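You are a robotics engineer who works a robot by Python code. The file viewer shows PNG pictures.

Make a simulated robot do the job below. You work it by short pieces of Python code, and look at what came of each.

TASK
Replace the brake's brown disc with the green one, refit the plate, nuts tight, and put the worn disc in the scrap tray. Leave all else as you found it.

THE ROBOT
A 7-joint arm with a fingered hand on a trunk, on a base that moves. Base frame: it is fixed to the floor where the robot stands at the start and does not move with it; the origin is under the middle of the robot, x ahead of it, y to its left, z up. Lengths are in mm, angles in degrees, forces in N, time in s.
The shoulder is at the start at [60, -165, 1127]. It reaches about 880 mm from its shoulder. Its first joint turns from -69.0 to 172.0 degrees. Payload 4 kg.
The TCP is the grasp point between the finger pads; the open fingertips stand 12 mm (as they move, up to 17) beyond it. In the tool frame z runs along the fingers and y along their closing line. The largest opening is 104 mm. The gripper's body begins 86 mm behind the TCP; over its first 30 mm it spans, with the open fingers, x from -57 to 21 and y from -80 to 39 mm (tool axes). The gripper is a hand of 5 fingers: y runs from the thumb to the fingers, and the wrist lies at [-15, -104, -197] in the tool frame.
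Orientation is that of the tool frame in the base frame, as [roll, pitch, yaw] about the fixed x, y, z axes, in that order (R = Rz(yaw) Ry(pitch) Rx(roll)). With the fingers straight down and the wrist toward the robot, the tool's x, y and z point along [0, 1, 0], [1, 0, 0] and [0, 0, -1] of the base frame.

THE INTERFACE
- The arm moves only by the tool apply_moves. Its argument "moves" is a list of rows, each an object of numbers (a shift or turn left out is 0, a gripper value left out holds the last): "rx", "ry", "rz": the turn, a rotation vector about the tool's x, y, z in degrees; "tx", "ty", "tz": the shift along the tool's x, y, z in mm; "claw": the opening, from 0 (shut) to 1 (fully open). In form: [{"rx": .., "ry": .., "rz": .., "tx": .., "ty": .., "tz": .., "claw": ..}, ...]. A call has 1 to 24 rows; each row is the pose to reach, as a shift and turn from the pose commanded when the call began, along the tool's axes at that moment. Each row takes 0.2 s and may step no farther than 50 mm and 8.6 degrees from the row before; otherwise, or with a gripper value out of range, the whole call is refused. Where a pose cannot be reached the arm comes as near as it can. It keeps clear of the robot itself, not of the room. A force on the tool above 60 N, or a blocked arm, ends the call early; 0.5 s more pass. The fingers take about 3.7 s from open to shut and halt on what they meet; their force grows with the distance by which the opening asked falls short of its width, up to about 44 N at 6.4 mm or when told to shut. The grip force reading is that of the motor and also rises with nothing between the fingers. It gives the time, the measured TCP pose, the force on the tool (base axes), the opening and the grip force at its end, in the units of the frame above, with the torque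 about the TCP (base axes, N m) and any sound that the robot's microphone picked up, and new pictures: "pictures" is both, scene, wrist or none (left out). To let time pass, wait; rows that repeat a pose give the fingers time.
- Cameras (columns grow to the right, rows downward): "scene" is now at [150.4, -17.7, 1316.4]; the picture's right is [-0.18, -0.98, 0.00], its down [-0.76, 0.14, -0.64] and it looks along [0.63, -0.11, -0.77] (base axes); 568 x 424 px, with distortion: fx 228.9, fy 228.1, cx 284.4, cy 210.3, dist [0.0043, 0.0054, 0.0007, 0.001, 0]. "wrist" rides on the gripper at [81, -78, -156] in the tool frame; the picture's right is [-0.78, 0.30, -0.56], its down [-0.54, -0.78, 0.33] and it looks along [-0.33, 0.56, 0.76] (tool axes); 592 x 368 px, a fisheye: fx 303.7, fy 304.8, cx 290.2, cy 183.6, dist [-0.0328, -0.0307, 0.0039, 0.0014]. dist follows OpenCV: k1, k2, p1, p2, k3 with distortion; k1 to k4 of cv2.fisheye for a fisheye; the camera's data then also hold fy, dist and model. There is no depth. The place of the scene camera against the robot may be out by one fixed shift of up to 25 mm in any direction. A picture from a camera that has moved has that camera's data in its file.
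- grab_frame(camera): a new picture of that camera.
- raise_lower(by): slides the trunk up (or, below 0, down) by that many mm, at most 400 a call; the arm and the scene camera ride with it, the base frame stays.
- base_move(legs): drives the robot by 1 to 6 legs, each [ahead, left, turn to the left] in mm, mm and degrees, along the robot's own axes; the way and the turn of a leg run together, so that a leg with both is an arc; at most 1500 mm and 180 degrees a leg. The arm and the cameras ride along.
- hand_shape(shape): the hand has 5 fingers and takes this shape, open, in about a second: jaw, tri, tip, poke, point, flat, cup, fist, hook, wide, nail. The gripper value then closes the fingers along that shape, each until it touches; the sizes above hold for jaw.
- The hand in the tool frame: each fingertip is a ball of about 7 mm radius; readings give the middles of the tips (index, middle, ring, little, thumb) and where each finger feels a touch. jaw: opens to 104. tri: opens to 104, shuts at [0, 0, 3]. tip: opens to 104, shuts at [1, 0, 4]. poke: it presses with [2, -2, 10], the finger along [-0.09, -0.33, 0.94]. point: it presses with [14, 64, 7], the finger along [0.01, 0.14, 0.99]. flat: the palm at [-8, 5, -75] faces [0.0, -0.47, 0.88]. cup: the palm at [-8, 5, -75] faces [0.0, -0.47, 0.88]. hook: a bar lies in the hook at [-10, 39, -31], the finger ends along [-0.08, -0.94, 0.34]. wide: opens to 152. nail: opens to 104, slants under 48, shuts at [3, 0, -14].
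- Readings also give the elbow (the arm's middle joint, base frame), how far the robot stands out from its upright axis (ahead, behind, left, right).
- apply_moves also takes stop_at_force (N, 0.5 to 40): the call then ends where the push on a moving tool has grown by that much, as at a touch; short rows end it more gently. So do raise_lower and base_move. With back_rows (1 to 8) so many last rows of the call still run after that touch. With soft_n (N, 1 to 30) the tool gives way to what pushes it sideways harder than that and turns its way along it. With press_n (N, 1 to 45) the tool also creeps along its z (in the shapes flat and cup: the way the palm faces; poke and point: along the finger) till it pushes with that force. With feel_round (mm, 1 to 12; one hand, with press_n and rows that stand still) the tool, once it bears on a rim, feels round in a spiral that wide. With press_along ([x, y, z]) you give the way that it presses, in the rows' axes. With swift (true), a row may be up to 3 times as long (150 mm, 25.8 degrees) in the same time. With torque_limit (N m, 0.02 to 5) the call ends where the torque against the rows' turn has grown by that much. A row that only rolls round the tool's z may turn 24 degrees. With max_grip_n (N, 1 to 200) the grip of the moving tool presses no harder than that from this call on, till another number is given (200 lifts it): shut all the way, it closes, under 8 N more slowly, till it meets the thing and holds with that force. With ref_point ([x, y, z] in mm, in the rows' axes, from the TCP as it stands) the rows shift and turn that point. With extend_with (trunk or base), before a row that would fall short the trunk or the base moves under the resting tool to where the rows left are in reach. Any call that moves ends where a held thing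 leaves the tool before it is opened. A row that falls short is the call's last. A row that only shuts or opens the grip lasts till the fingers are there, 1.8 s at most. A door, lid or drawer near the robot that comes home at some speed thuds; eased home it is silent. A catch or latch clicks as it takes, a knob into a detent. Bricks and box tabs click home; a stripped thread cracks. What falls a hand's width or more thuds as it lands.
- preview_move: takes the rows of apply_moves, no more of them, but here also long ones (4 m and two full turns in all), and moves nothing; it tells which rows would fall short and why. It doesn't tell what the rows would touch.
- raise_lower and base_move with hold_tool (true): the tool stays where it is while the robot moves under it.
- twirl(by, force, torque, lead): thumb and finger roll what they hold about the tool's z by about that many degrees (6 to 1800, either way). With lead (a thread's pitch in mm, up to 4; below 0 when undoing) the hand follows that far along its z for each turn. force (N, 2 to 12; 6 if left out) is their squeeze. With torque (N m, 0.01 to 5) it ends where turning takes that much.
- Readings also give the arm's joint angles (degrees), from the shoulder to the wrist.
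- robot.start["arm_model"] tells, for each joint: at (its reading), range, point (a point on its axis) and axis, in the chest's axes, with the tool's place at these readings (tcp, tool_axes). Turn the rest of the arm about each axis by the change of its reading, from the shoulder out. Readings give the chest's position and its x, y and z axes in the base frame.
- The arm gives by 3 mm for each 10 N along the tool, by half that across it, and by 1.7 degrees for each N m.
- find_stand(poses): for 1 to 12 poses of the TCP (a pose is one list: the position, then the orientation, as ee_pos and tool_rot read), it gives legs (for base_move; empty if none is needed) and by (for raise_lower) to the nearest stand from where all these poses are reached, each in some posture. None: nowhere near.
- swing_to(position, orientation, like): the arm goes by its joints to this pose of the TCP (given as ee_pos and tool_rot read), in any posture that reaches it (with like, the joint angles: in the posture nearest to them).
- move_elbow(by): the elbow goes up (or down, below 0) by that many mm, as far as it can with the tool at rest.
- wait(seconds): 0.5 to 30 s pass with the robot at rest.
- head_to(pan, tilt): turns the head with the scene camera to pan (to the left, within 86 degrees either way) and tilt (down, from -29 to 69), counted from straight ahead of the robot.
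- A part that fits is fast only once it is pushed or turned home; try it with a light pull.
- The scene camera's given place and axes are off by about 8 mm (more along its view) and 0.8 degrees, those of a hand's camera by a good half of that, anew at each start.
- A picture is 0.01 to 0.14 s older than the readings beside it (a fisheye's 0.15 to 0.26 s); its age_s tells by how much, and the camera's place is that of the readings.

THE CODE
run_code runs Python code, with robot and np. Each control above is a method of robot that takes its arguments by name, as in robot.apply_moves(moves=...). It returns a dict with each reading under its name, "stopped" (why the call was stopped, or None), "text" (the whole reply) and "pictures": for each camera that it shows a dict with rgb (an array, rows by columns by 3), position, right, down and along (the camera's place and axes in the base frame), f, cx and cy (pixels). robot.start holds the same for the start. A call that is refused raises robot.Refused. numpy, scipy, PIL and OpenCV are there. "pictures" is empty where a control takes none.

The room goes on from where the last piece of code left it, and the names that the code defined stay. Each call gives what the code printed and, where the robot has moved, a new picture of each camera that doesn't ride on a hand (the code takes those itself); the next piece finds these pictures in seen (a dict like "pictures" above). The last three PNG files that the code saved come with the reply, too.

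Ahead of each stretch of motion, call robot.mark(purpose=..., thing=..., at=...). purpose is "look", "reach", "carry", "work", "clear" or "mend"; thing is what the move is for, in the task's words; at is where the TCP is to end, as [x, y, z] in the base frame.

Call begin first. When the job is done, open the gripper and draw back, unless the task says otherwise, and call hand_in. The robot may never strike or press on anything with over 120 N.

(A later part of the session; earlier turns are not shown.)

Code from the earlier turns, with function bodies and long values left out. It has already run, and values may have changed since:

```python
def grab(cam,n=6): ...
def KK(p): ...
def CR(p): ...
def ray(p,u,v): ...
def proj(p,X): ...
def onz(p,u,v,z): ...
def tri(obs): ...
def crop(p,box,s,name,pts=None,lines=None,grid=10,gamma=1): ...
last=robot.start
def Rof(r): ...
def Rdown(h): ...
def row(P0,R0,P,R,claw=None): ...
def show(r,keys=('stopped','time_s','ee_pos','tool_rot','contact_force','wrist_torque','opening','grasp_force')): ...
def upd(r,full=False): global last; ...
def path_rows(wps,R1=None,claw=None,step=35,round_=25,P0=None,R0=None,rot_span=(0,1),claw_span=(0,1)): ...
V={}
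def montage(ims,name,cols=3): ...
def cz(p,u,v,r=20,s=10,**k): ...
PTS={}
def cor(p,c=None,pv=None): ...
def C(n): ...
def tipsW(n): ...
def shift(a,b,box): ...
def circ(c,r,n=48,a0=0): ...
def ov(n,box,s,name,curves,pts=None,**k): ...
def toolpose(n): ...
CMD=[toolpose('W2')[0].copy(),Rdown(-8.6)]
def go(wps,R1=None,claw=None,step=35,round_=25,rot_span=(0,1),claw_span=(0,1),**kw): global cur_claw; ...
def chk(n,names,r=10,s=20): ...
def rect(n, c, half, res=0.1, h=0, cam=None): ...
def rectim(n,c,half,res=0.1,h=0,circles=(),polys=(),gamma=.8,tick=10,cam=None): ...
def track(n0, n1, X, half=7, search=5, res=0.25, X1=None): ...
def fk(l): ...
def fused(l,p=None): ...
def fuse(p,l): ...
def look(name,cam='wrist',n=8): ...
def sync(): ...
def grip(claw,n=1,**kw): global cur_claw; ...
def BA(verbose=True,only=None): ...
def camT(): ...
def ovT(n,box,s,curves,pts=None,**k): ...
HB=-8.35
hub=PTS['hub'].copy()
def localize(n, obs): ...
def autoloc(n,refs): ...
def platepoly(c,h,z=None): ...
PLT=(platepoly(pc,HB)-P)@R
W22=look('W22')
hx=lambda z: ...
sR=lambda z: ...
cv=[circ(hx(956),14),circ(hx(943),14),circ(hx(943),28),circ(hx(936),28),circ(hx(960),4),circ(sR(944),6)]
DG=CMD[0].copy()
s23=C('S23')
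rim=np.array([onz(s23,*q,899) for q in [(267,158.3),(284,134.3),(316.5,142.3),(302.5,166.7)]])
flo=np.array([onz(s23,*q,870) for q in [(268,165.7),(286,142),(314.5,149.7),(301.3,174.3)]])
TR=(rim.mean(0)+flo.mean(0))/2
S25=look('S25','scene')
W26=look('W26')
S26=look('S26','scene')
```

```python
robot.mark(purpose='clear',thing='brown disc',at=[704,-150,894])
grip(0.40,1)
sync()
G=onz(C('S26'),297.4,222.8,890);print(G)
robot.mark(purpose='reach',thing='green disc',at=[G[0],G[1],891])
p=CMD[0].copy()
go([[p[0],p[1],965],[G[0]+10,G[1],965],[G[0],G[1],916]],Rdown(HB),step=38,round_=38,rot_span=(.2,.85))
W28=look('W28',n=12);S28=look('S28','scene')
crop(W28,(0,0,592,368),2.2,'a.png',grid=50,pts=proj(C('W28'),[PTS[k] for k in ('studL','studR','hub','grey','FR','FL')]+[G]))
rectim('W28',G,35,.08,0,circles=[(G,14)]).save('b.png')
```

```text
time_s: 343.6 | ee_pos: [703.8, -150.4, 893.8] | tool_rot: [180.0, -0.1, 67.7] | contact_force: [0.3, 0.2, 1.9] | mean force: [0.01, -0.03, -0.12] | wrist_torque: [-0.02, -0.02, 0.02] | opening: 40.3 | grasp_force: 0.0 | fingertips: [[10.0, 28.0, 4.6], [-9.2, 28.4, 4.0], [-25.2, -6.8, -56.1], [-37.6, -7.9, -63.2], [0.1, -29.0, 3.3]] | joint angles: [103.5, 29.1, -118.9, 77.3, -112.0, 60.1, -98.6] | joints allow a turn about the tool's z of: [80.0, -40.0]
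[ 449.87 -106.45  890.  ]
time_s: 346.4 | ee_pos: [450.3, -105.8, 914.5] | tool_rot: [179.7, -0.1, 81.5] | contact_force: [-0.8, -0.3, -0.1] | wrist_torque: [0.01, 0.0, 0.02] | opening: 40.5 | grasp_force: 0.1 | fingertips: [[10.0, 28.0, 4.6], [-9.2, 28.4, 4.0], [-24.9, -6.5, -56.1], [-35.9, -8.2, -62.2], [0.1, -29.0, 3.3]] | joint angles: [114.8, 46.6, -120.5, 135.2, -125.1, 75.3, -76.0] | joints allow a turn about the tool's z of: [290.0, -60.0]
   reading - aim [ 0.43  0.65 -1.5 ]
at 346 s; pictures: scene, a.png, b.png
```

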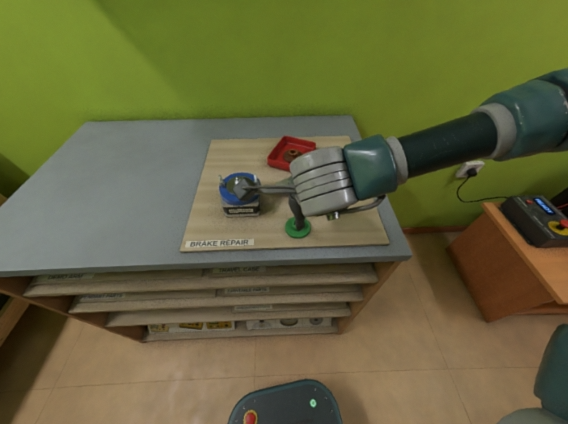

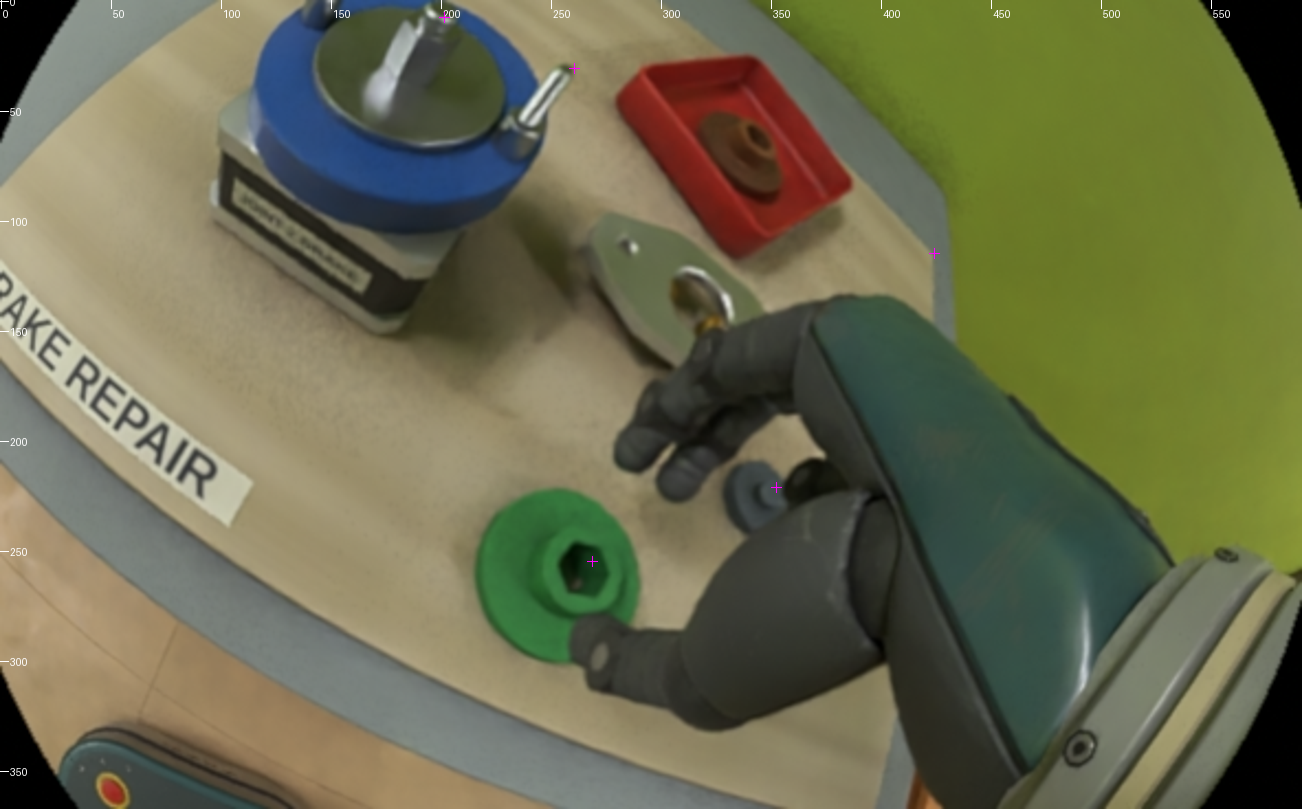

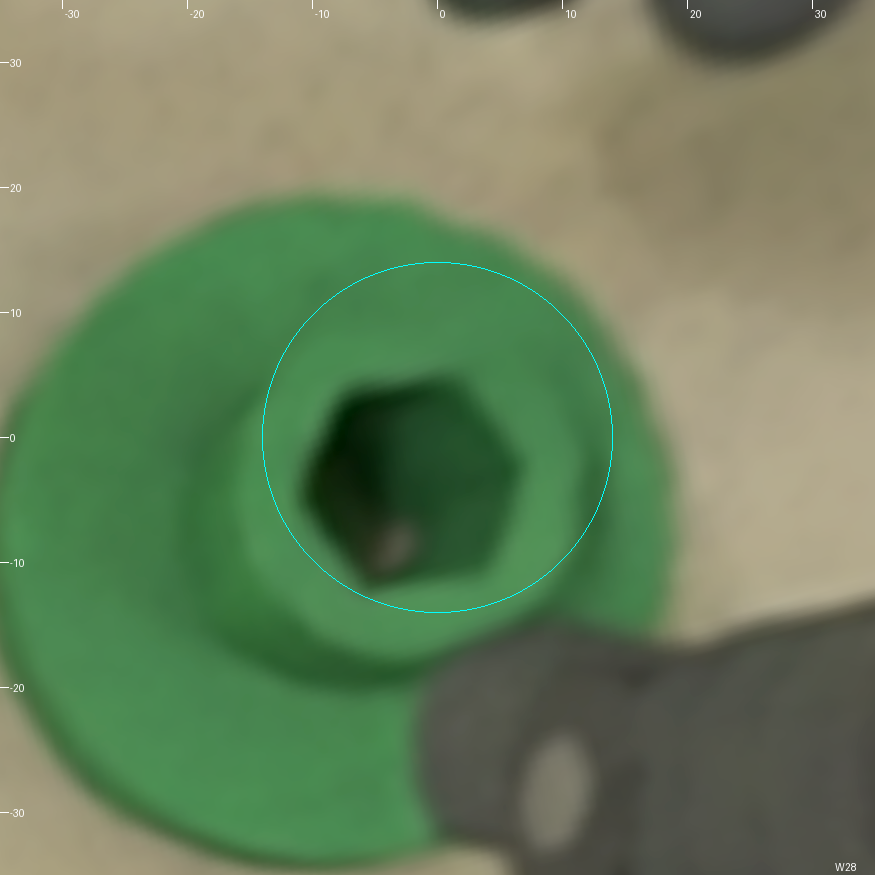

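```python
def hexp(c,r,a): return circ(c,r,6,a)
c=hx(954)
montage([rectim('W16',c,14,.05,0,polys=[hexp(c,9.0,52.7)],gamma=.7),rectim('W22',c,14,.05,0,polys=[hexp(c+[.3,1.2,0],9.0,52.7)],gamma=.7)],'a.png',2)
ov('W28',(130,0,280,90),8,'b.png',[hexp(hx(954),9,52.7),hexp(hx(936),9,52.7),circ(hx(936),30)],gamma=.7,pts=[PTS['studR']])
montage(chk('W28',['grey','FR'],15,14),'c.png',2)
```

```text
at 346 s; pictures: a.png, b.png, c.png
```

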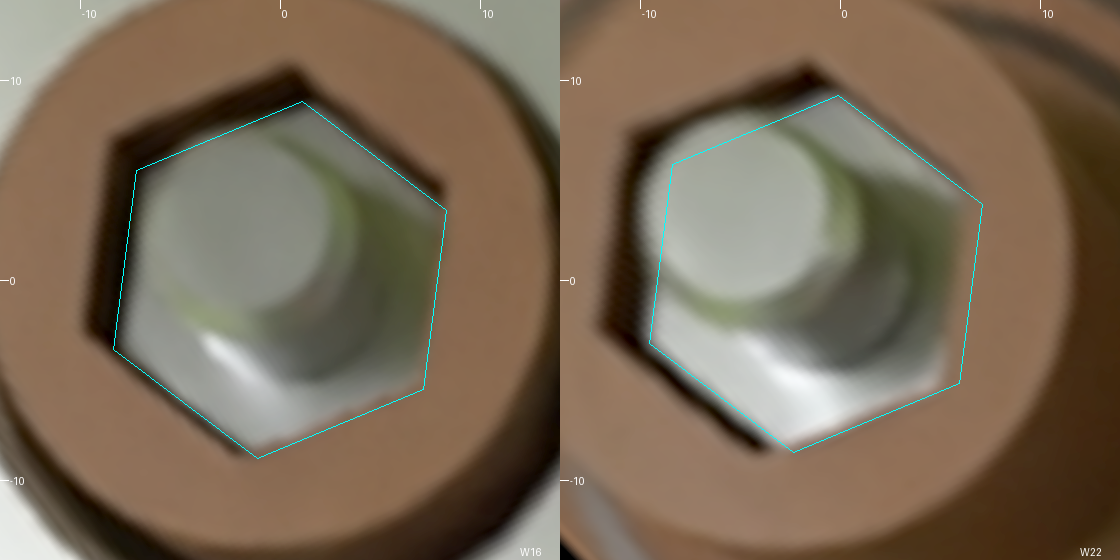

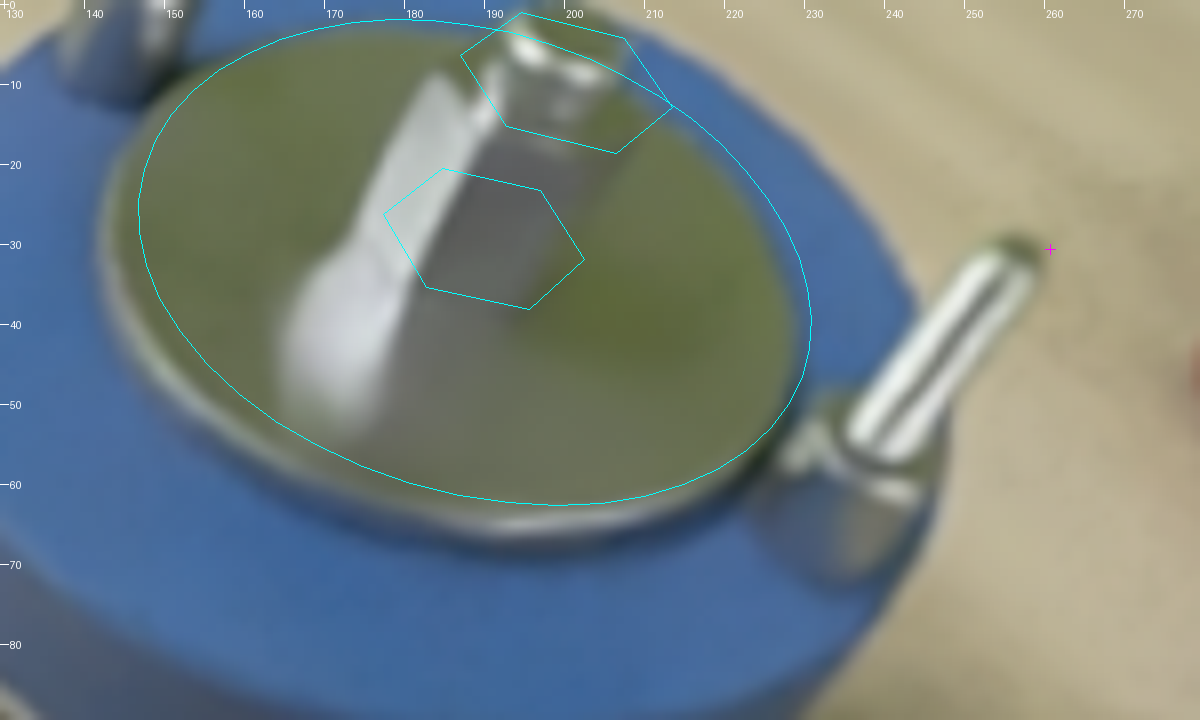

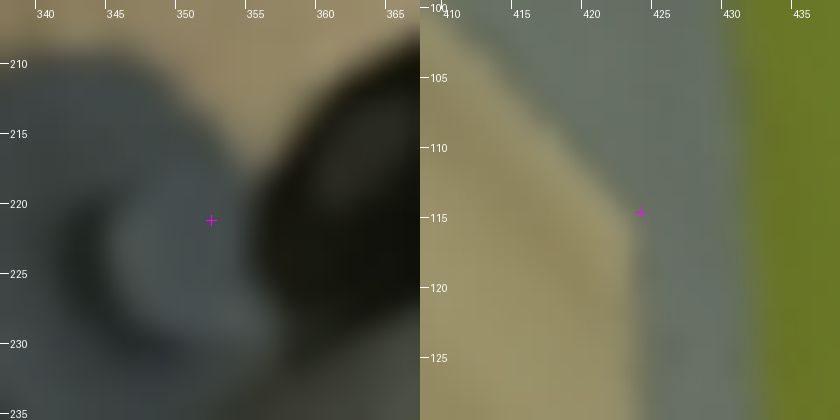

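```python
gpx=proj(C('W28'),G+[-3.4,1.9,0])[0]
localize('W28',[(PTS['studR'],256.7,31.3,.7),(PTS['grey'],351,224,1),(PTS['FR'],423.7,115.5,.8),(G,*gpx,1.5)])
G2=onz(C('W28'),*gpx,890);print(G2)
CMD[0]=toolpose('W28')[0].copy()
HG=HB-16.2
t=G2+Rdown(HG)@[0,.8,0];t[2]=890.5
robot.mark(purpose='reach',thing='green disc',at=t.tolist())
go(t,Rdown(HG),step=6,rot_span=(0,.7),stop_at_force=3)
W29=look('W29')
P,R=toolpose('W24');HT=R.T@(hx(956)-P);print(HT)
HEXT=(np.array([PTS['h%d'%(i%6)] for i in range(7)])-P)@R
montage([ovT(n,(220,190,330,310),5.5,[HEXT,circ(HT,14),circ(HT+[0,0,12],29)],gamma=.7) for n in ('W25','W29')],'a.png',2)
print(fused(last)[0])
```

```text
W28 pv [ 2.27 -1.62  0.1  -0.03 -0.09  0.01] res [ 0.37  0.29 -0.23 -0.7  -0.07 -0.09  0.35 -1.01] tool [ 453.66 -107.92  914.91]
[ 449.1  -106.35  890.  ]
time_s: 348.1 | ee_pos: [446.2, -108.1, 891.2] | tool_rot: [180.0, -0.1, 65.7] | contact_force: [-0.3, -0.7, 0.0] | wrist_torque: [0.02, 0.0, 0.02] | opening: 40.5 | grasp_force: 0.0 | fingertips: [[10.0, 28.0, 4.6], [-9.2, 28.4, 4.0], [-24.9, -6.5, -56.1], [-35.9, -8.2, -62.2], [0.1, -29.0, 3.3]] | joint angles: [110.5, 40.0, -120.6, 133.3, -123.8, 84.9, -58.0] | joints allow a turn about the tool's z of: [270.0, -70.0]
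   reading - aim [-3.63 -1.42  0.7 ]
[-0.79 -0.99  2.12]
[ 446.97 -107.38  891.02]
at 348 s; pictures: scene, a.png
```

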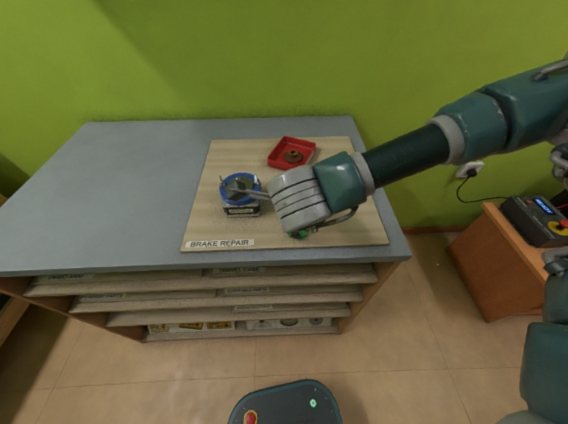

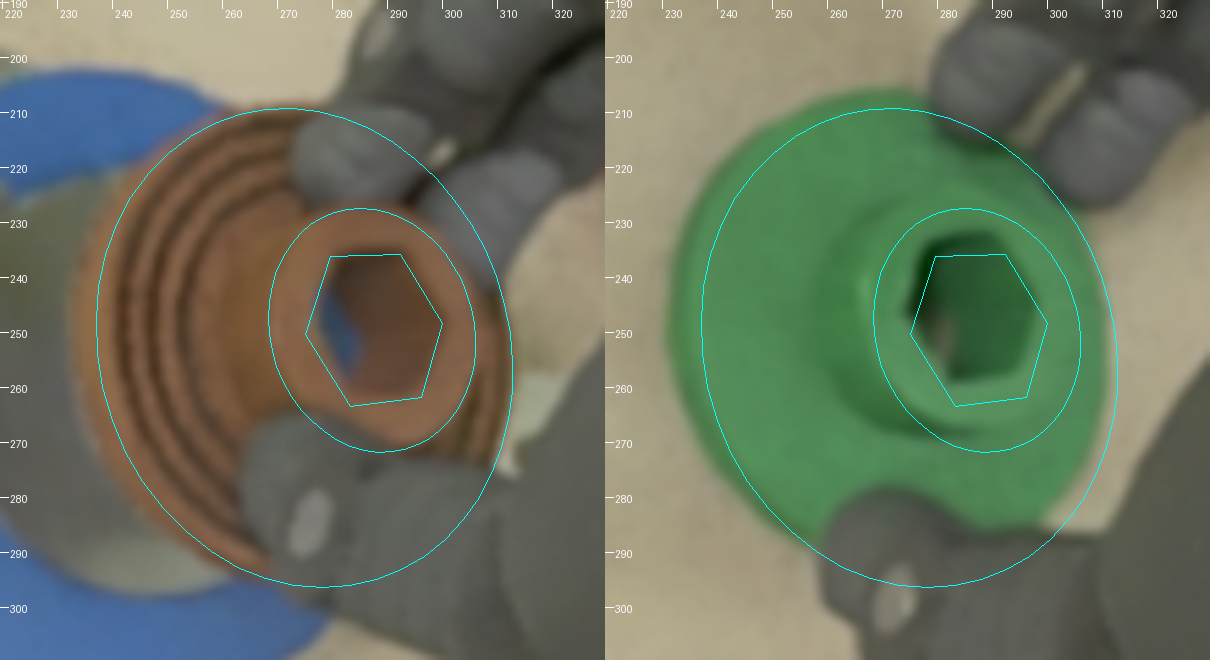

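```python
robot.mark(purpose='reach',thing='green disc',at=[449,-107,889])
upd(robot.apply_moves(moves=[dict(tx=.8,ty=1.5,tz=.8),dict(tx=.8,ty=1.5,tz=2.4),dict(tx=.8,ty=1.5,tz=4)],stop_at_force=2))
grip(0,2,max_grip_n=9)
W31=look('W31',n=12)
montage([ovT(n,(220,190,330,310),5.5,[HEXT,circ(HT,14),circ(HT+[0,0,12],29)],gamma=.7) for n in ('W25','W31')],'a.png',2)
print(fused(last)[0])
```

```text
time_s: 349.3 | ee_pos: [449.5, -105.8, 890.2] | tool_rot: [180.0, -0.1, 65.7] | contact_force: [0.3, 0.4, 0.4] | wrist_torque: [0.0, 0.0, -0.01] | opening: 41.1 | grasp_force: 0.0 | fingertips: [[10.0, 28.0, 4.6], [-9.2, 28.4, 4.0], [-24.9, -6.5, -56.1], [-35.9, -8.2, -62.2], [0.1, -29.0, 3.3]] | joint angles: [110.3, 39.7, -120.5, 132.8, -123.8, 84.8, -58.1] | joints allow a turn about the tool's z of: [270.0, -70.0] | stopped in row 3: the force on the tool changed by as much as was asked; the commanded pose now lies on the row's line, as far along as the tool got
time_s: 351.2 | ee_pos: [448.2, -106.1, 890.6] | tool_rot: [180.0, -0.1, 65.7] | contact_force: [0.9, -0.3, 0.7] | mean force: [0.11, -0.1, 0.62] | wrist_torque: [0.0, -0.01, 0.01] | opening: 21.6 | grasp_force: 8.8 | fingertips: [[9.0, 17.0, 3.4], [-7.4, 18.4, 4.2], [-24.0, -7.1, -61.8], [-36.1, -7.8, -68.0], [-0.4, -17.9, 2.5]] | touch: [[5.9, 13.4, 3.6], [-5.8, 14.4, 3.9], -, -, [0.0, -13.9, 3.6]] | joint angles: [110.3, 39.8, -120.5, 133.0, -123.9, 84.8, -58.1] | joints allow a turn about the tool's z of: [270.0, -70.0]
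[ 448.57 -105.93  890.42]
at 351 s; pictures: scene, a.png
```

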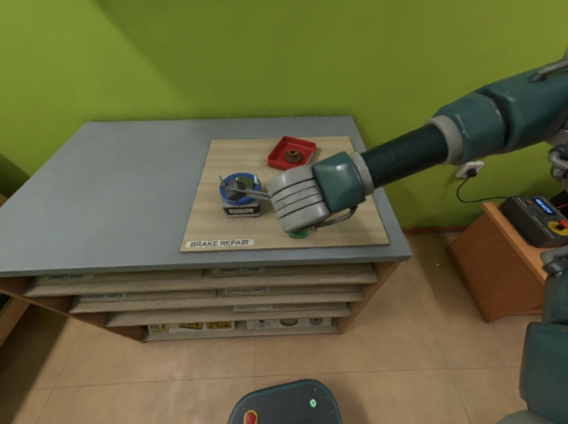

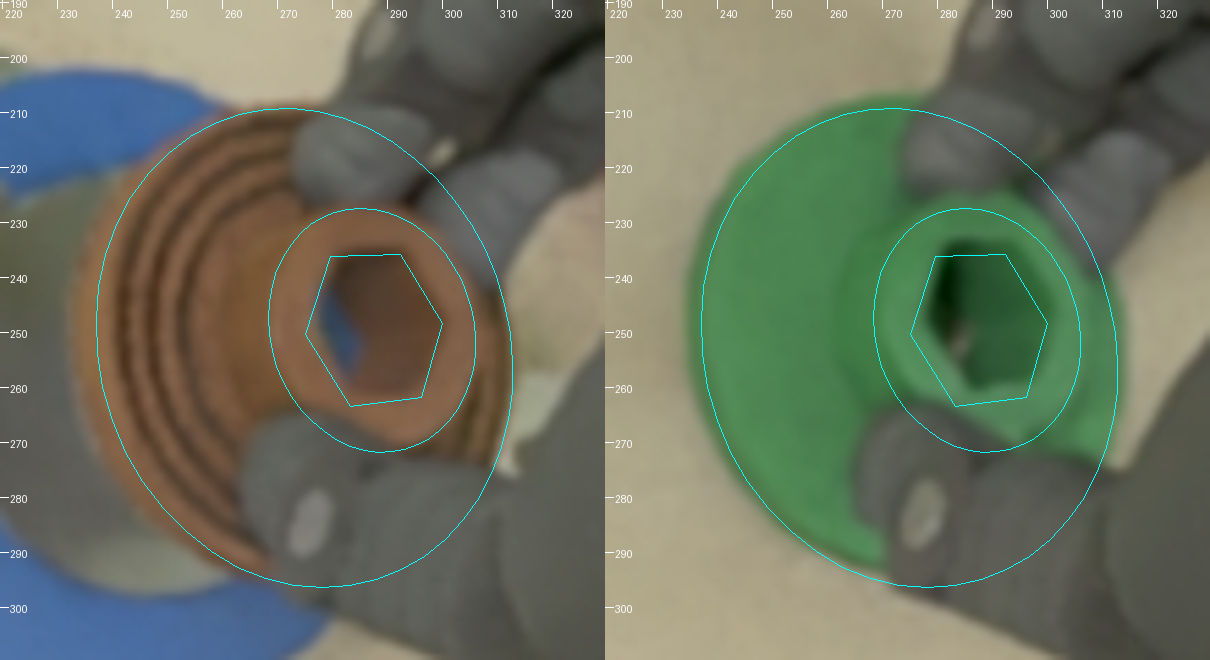

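```python
sync();p=CMD[0].copy()
robot.mark(purpose='carry',thing='green disc',at=[548.5,10.5,958])
go([[p[0],p[1],1015],[548.5,10.5,1018],[548.5,10.5,992]],Rdown(HB),step=30,round_=40,rot_span=(.1,.8),max_grip_n=9)
W32=look('W32',n=14);S32=look('S32','scene')
# fixed marks on the brake, taken from the views in which the brown disc still sat on the shaft
autoloc('W25',[('W10','NL',12),('W10','FL',20),('W24',np.r_[PTS['studL'][:2],944],8),('W24',onz(C('W24'),183,283,910),12),('W24',onz(C('W24'),234,187,910),10)])
MK=[onz(C('W25'),*proj(C('W25'),X)[0],X[2]) for X in (np.r_[PTS['studL'][:2],944],onz(C('W24'),183,283,910),onz(C('W24'),234,187,910),onz(C('W24'),280,325,910))]
REF=[('W10','NL',12),('W10','FL',20)]+[('W25',X,h) for X,h in zip(MK,(9,12,10,10))]
autoloc('W32',REF)
montage([ovT(n,(170,180,330,335),4,[HEXT],gamma=.7,grid=20) for n in ('W25','W32')],'a.png',2)
crop(S32,(205,140,280,225),10,'b.png',gamma=.7)
```

```text
time_s: 354.1 | ee_pos: [548.1, 10.4, 993.1] | tool_rot: [-179.8, 0.3, 81.4] | contact_force: [-0.2, -0.9, -0.7] | wrist_torque: [0.01, -0.01, -0.02] | opening: 21.5 | grasp_force: 9.6 | fingertips: [[9.0, 17.0, 3.4], [-7.4, 18.4, 4.2], [-24.9, -4.9, -65.9], [-37.5, -5.6, -70.2], [-0.4, -17.9, 2.5]] | touch: [[6.0, 13.3, 4.3], [-5.2, 14.1, 3.6], -, -, [0.0, -12.8, 3.3]] | joint angles: [115.1, 24.2, -108.3, 107.0, -107.9, 76.9, -85.8] | joints allow a turn about the tool's z of: [290.0, -60.0]
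   reading - aim [-0.4 -0.1  1.1]
   [439.63 157.4  869.34] [ 0.2 -0.4  0. ] 0.984
   [854.62  94.41 869.34] [ 0.8 -0.4  0. ] 0.984
   [554.09  48.78 944.  ] [ 0.2 -0.2  0. ] 0.966
   [513.83  56.02 910.  ] [ 0.4 -1.   0. ] 0.948
   [596.    40.71 910.  ] [-0.2 -0.2  0. ] 0.99
W25 pv [-0.05  0.25  0.03  0.03  0.02 -0.  ] res [ 0.01  0.03 -0.11  0.15  0.18  0.14 -0.79  0.01  0.3  -0.3 ] tool [548.46  10.95 999.89]
   [439.63 157.4  869.34] [-0.4 -0.   0. ] 0.984
   [854.62  94.41 869.34] [-3.4  0.8  0. ] 0.986
   [554.09  48.78 944.  ] [-1.8  1.   0. ] 0.977
   [513.83  56.02 910.  ] [-1.2  1.   0. ] 0.988
   [596.    40.71 910.  ] [-2.6  1.4  0. ] 0.993
   [504.88 -24.19 910.  ] [-1.   1.4  0. ] 0.985
W32 pv [ 0.86 -0.35  1.68 -0.05 -0.05 -0.01] res [-0.32  0.27 -0.02  0.16  0.07 -0.27  0.1   0.09  0.6  -0.56 -0.17  0.15] tool [549.65  10.69 993.64]
at 354 s; pictures: scene, a.png, b.png
```

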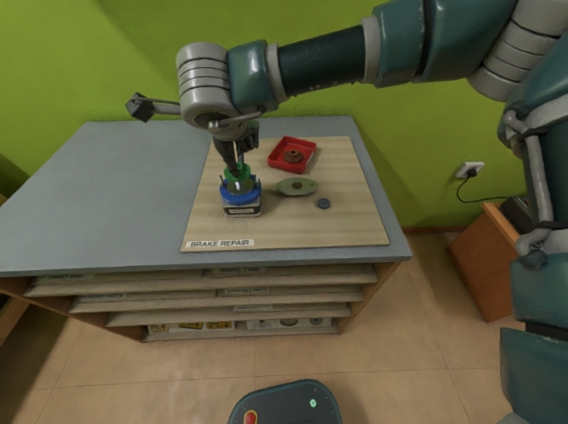

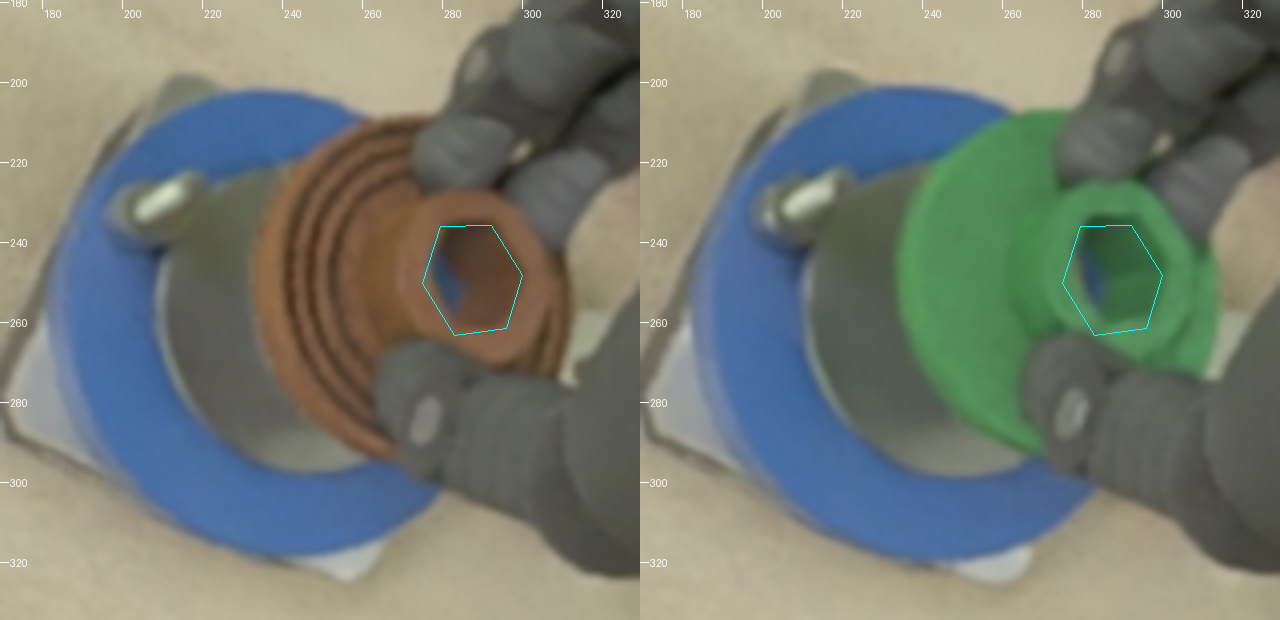

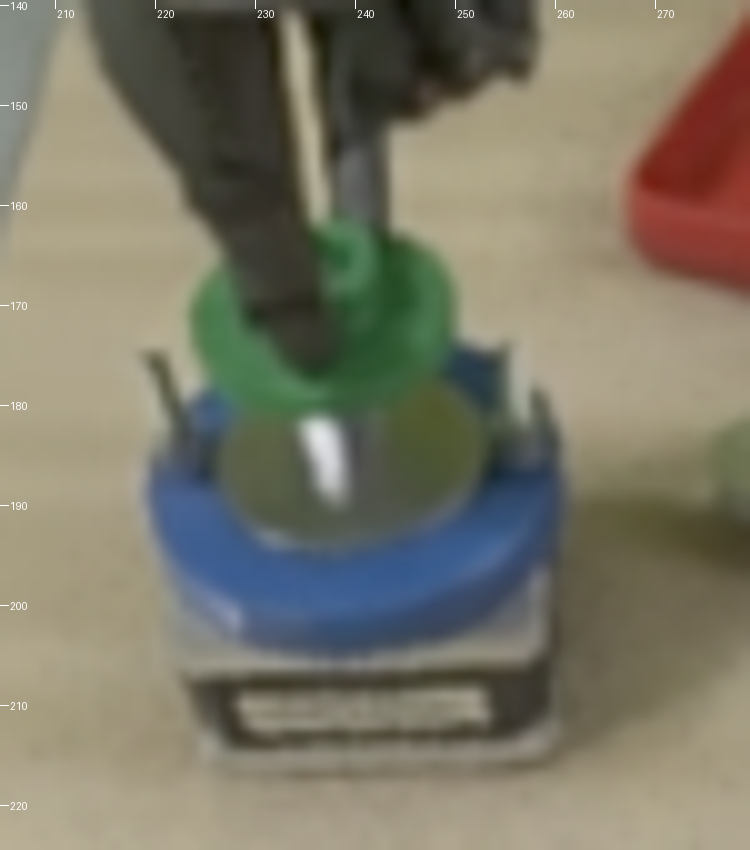

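```python
from scipy.ndimage import map_coordinates,gaussian_filter
from scipy.optimize import minimize
def fithex(n,z,x0,ch,cam=None):
    cam=camT() if cam is None else cam
    I=gaussian_filter(np.log(V[n]['rgb'][...,ch].astype(float)+25),.4)
    def sc(x):
        tot=0
        for k in range(6):
            a=np.radians(x[2]+30+60*k);nn=np.array([np.cos(a),np.sin(a),0]);tt=np.array([-nn[1],nn[0],0])
            B=np.array([x[0],x[1],z])+nn*x[3]+np.linspace(-3.6,3.6,13)[:,None]*tt
            g=lambda X:map_coordinates(I,proj(cam,X)[:,::-1].T,order=3)
            tot+=np.sqrt(np.clip(g(B+.5*nn)-g(B-.5*nn),1e-4,None)).mean()
        return -tot
    best=min((minimize(sc,np.array(x0)+d,method='Nelder-Mead',options=dict(initial_simplex=np.array(x0)+d+np.r_[np.zeros((1,4)),np.diag([.5,.5,3,.3])],xatol=.02,fatol=1e-4)) for d in (np.zeros(4),np.array([.3,.3,2,0]))),key=lambda r:r.fun)
    return best.x,best.fun
for n,ch,x0 in (('W24',0,[-.8,-.8,29,8.2]),('W25',0,[-.8,-.8,29,8.2]),('W31',1,[-1,.8,29,8.2]),('W32',1,[-1,.8,29,8.2])):
    x,f=fithex(n,2.1,x0,ch);P,R=toolpose(n);d=R@[np.cos(np.radians(x[2])),np.sin(np.radians(x[2])),0]
    print(n,x,round(f,2),'world',P+R@[x[0],x[1],2.1],np.degrees(np.arctan2(d[1],d[0]))%60)
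```

```text
W24 [-1.13 -0.15 31.22  8.47] -2.69 world [549.33   9.43 956.02] 50.48628325240923
W25 [-1.21  0.25 31.95  8.19] -2.82 world [548.53   9.71 997.79] 49.31384084950648
W31 [-1.58  1.64 27.43  8.23] -3.1 world [ 449.4  -108.17  888.14] 38.30652784599672
W32 [-1.42  1.61 28.33  8.27] -2.69 world [551.02   9.03 991.54] 53.098740903318244
at 354 s; pictures: none, as the robot has not moved
```

```python
robot.mark(purpose='carry',thing='green disc',at=[547.5,11,958])
CMD[0],CMD[1]=toolpose('W32')
go(CMD[0]+[-2.4,.5,-14.5],Rdown(HB-.7),step=6,stop_at_force=3,max_grip_n=9)
def discpos(n):
    look(n,n=14);autoloc(n,REF)
    x,f=fithex(n,2.1,[-1,.8,29,8.2],1);P,R=toolpose(n);d=R@[np.cos(np.radians(x[2])),np.sin(np.radians(x[2])),0]
    w=P+R@[x[0],x[1],2.1];print(n,x,round(f,2),'world',w,np.degrees(np.arctan2(d[1],d[0]))%60);return w
w=discpos('W33')
montage([ovT(n,(170,180,330,335),4,[HEXT],gamma=.7,grid=20) for n in ('W24','W33')],'a.png',2)
```

```text
time_s: 355.4 | ee_pos: [546.4, 10.3, 976.5] | tool_rot: [179.9, -0.3, 81.0] | contact_force: [0.6, -1.0, -1.1] | wrist_torque: [0.01, -0.01, -0.01] | opening: 21.5 | grasp_force: 8.1 | fingertips: [[9.0, 17.0, 3.4], [-7.4, 18.4, 4.2], [-25.7, -4.0, -65.9], [-36.8, -6.7, -70.4], [0.6, -20.0, 3.6]] | touch: [[6.6, 12.7, 4.3], [-5.7, 13.1, 3.7], -, -, [0.4, -13.5, 3.3]] | joint angles: [114.4, 24.1, -110.2, 108.5, -110.1, 75.7, -82.6] | joints allow a turn about the tool's z of: [290.0, -60.0]
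   reading - aim [-0.85 -0.89 -2.64]
   [439.63 157.4  869.34] [-0.8 -0.6  0. ] 0.986
   [854.62  94.41 869.34] [-2.6  0.4  0. ] 0.988
   [554.09  48.78 944.  ] [-1.6  0.2  0. ] 0.966
   [513.83  56.02 910.  ] [-1.4  0.4  0. ] 0.964
   [596.    40.71 910.  ] [-1.  -0.6  0. ] 0.977
   [504.88 -24.19 910.  ] [-1.2 -0.   0. ] 0.978
W33 pv [ 0.97  0.    0.43  0.03 -0.06 -0.01] res [-0.43  0.15  0.3   0.04  0.3  -0.33  0.57 -0.05 -0.85  0.11 -0.13 -0.05] tool [547.19  10.59 975.96]
W33 [-1.11  1.39 28.7   8.23] -3.05 world [548.4    9.28 973.86] 52.21275532714963
at 355 s; pictures: scene, a.png
```

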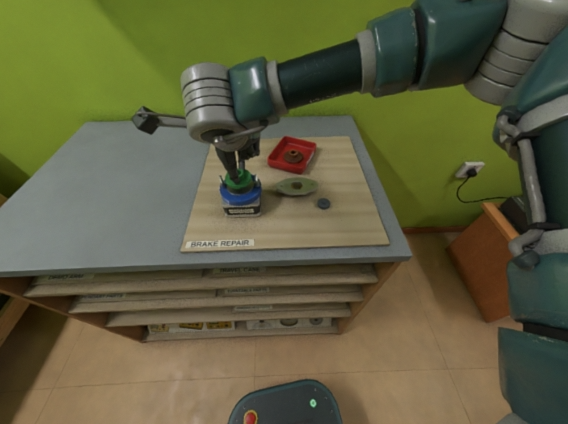

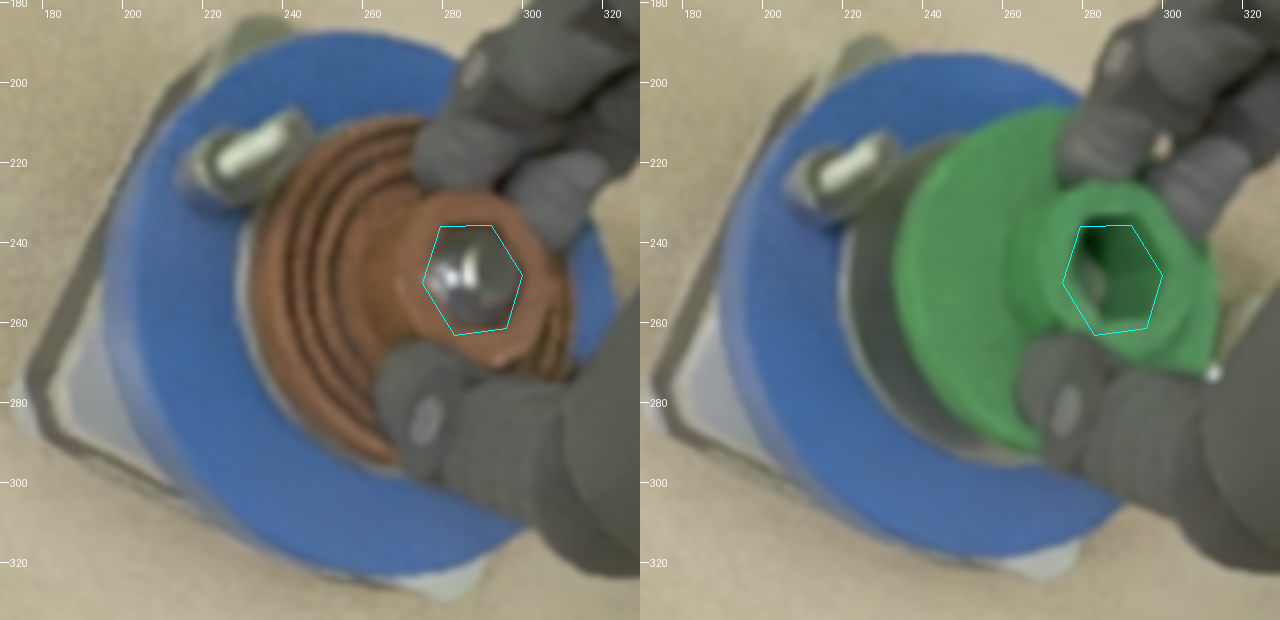

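```python
CMD[0]=toolpose('W33')[0].copy()
robot.mark(purpose='carry',thing='green disc',at=[547.5,11,957])
go([CMD[0]+[.3,.2,-1.5],CMD[0]+[.3,.2,-22]],step=3,round_=1,stop_at_force=4,max_grip_n=9)
w=discpos('W34')
montage([ovT(n,(170,180,330,335),4,[HEXT],gamma=.7,grid=20) for n in ('W24','W34')],'a.png',2)
```

```text
time_s: 358.0 | ee_pos: [546.5, 10.5, 957.6] | tool_rot: [179.9, -0.3, 81.0] | contact_force: [0.6, 0.2, 2.6] | wrist_torque: [0.01, 0.01, -0.01] | opening: 21.5 | grasp_force: 8.9 | fingertips: [[8.7, 18.0, 4.0], [-9.0, 18.5, 3.7], [-25.7, -4.0, -65.9], [-36.8, -6.7, -70.4], [0.4, -18.5, 3.2]] | touch: [[6.0, 12.3, 3.7], [-7.1, 14.3, 4.4], -, -, [1.4, -13.7, 3.8]] | joint angles: [112.6, 23.7, -111.3, 108.5, -112.3, 74.9, -81.2] | joints allow a turn about the tool's z of: [290.0, -60.0] | stopped in row 10: the force on the tool changed by as much as was asked; the commanded pose now lies on the row's line, as far along as the tool got
   [439.63 157.4  869.34] [-0.6 -0.6  0. ] 0.988
   [854.62  94.41 869.34] [-3.  -0.6  0. ] 0.979
   [554.09  48.78 944.  ] [-1.4  0.2  0. ] 0.938
   [513.83  56.02 910.  ] [-1.2  0.8  0. ] 0.945
   [596.    40.71 910.  ] [-0.8 -0.2  0. ] 0.989
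   [504.88 -24.19 910.  ] [-1.4  0.2  0. ] 0.963
W34 pv [ 0.74 -0.1   0.53  0.03 -0.06  0.06] res [-0.55 -0.03 -0.02 -0.27  0.18 -0.25  1.02  0.17 -0.5   0.47 -0.02 -0.35] tool [547.94  10.89 957.4 ]
W34 [-1.4   1.74 32.26  8.49] -2.97 world [549.45   9.25 955.3 ] 48.70644159513926
at 358 s; pictures: scene, a.png
```

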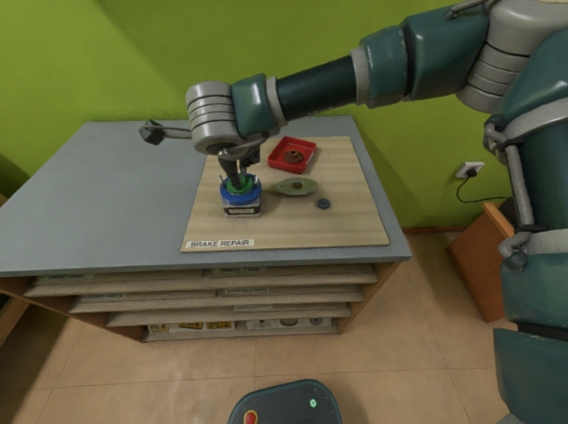

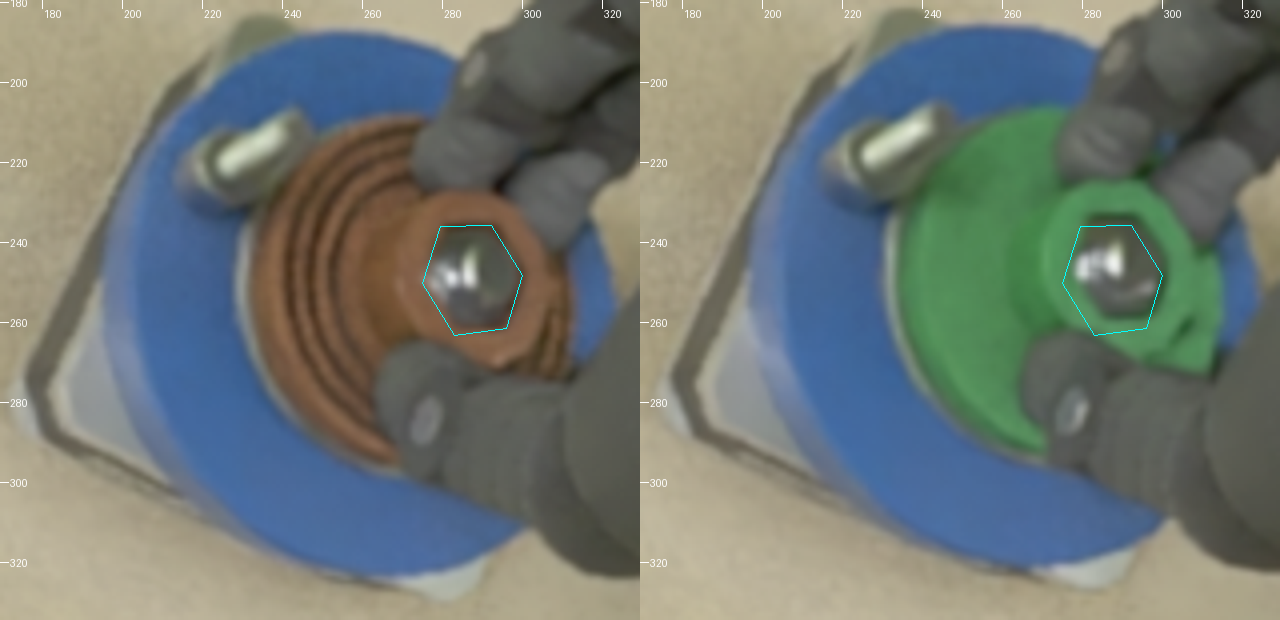

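```python
robot.mark(purpose='clear',thing='green disc',at=[547.5,11,958])
upd(robot.apply_moves(moves=[dict(tz=-1,claw=.38)]));cur_claw=.38
sync();p=CMD[0].copy()
PP=toolpose('W22')[0]
robot.mark(purpose='reach',thing='plate',at=PP.tolist())
go([[p[0],p[1],1005],[PP[0],PP[1],1000],[PP[0],PP[1],912]],Rdown(HB),claw=.64,step=32,round_=30,claw_span=(.1,.8))
W36=look('W36',n=10);S36=look('S36','scene')
autoloc('W36',[('W22','grey',8),('W22',sR(944),7),('W22',np.r_[PP[:2]+Rdown(HB)[:2,0]*39,892],9),('W22',onz(C('W22'),75,287,910),9)])
P,R=toolpose('W22');PLW=P+PLT@R.T
ov('W36',(0,0,592,368),2.2,'a.png',[PLW,circ(hx(956),14),circ(hx(944),29)],grid=50)
crop(S36,(205,140,280,225),10,'b.png',gamma=.7)
```

```text
time_s: 359.7 | ee_pos: [545.8, 11.5, 958.4] | tool_rot: [179.9, -0.3, 81.0] | contact_force: [-0.1, -0.4, 0.2] | wrist_torque: [-0.01, 0.02, -0.01] | opening: 39.5 | grasp_force: 0.2 | fingertips: [[7.5, 26.4, 4.5], [-8.4, 26.8, 3.8], [-25.6, -7.0, -55.9], [-35.8, -9.4, -63.1], [0.6, -27.6, 2.8]] | joint angles: [112.7, 23.7, -111.2, 108.6, -112.2, 75.0, -81.1] | joints allow a turn about the tool's z of: [290.0, -60.0]
time_s: 362.4 | ee_pos: [569.4, -130.1, 912.8] | tool_rot: [179.9, 0.2, 81.4] | contact_force: [0.2, 1.2, 0.2] | wrist_torque: [-0.01, 0.06, 0.02] | opening: 66.5 | grasp_force: 0.1 | fingertips: [[8.2, 39.7, 3.4], [-9.0, 40.5, 4.5], [-25.6, -7.0, -55.9], [-36.4, -8.1, -61.8], [0.0, -40.2, 3.3]] | joint angles: [108.8, 44.7, -116.6, 112.1, -121.5, 65.8, -94.0] | joints allow a turn about the tool's z of: [300.0, -50.0]
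   reading - aim [ 1.47 -0.93  0.8 ]
   [ 507.73 -184.42  884.59] [1.  1.2 0. ] 0.951
   [542.58 -29.29 944.  ] [ 0.8 -0.   0. ] 0.934
   [573.6  -90.58 892.  ] [1.  0.6 0. ] 0.881
   [503.05 -22.68 910.  ] [ 1.2 -0.2  0. ] 0.987
W36 pv [-0.92  0.04  0.88 -0.05  0.06 -0.02] res [ 0.3  -0.14 -0.04 -0.04  0.19  0.43 -0.42 -0.01] tool [ 568.43 -130.25  913.92]
at 362 s; pictures: scene, a.png, b.png
```

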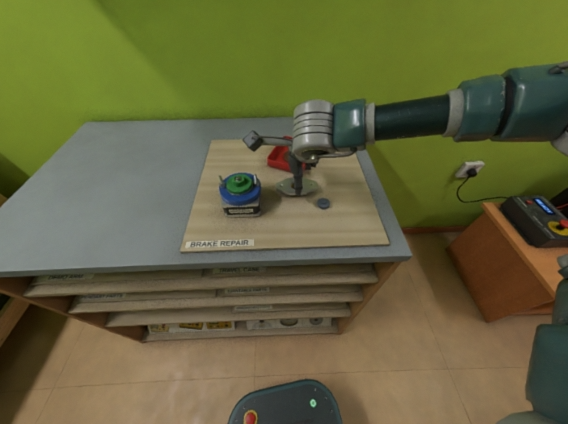

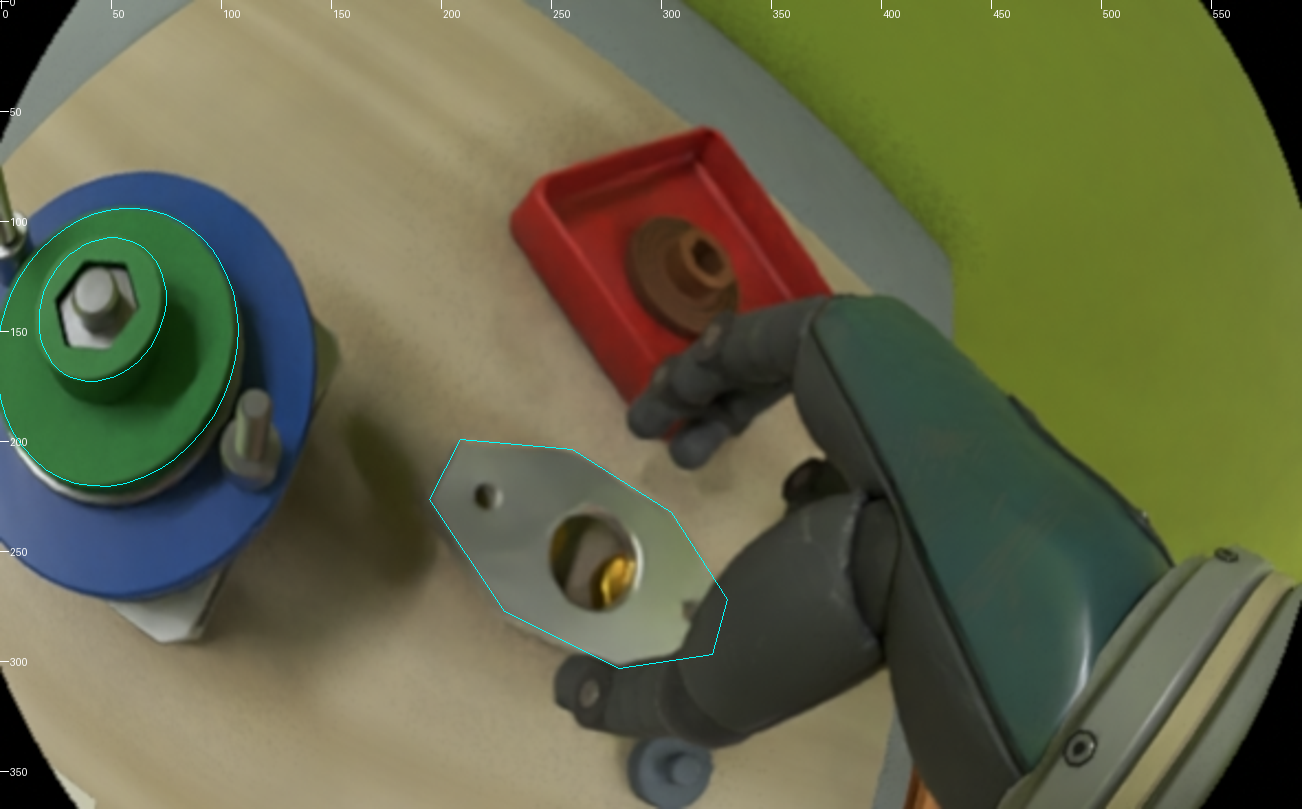

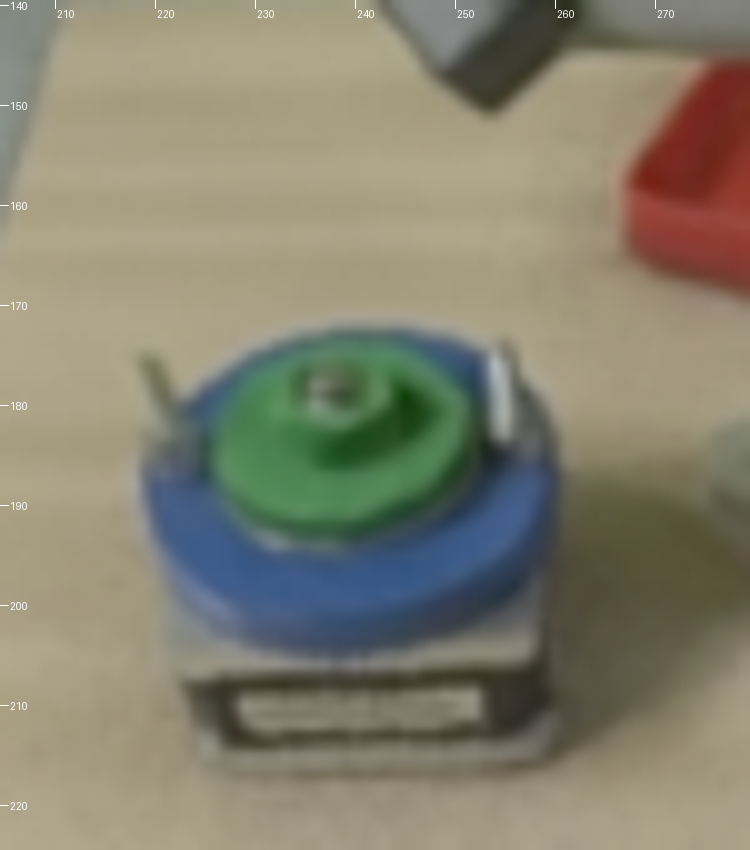

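```python
CMD[0],CMD[1]=toolpose('W36')
robot.mark(purpose='reach',thing='plate',at=PP.tolist())
go(PP+[-1.0,0,.6],toolpose('W22')[1],step=8,stop_at_force=3)
W37=look('W37')
ovT('W37',(170,150,370,350),5,[PLT]).save('a.png')
print(shift(W22,W37,(215,195,300,280)))
```

```text
time_s: 363.7 | ee_pos: [566.2, -129.3, 890.6] | tool_rot: [179.8, 0.0, 81.9] | contact_force: [-0.7, -1.1, -0.7] | wrist_torque: [0.01, 0.0, 0.03] | opening: 66.5 | grasp_force: 0.1 | fingertips: [[8.2, 39.7, 3.4], [-9.0, 40.5, 4.5], [-25.6, -7.0, -55.9], [-36.4, -8.1, -61.8], [0.0, -40.2, 3.3]] | joint angles: [106.3, 44.5, -117.4, 112.5, -124.7, 64.7, -92.1] | joints allow a turn about the tool's z of: [300.0, -50.0]
   reading - aim [-0.73 -0.13 -1.01]
[-1.   -0.21]
at 364 s; pictures: scene, a.png
```

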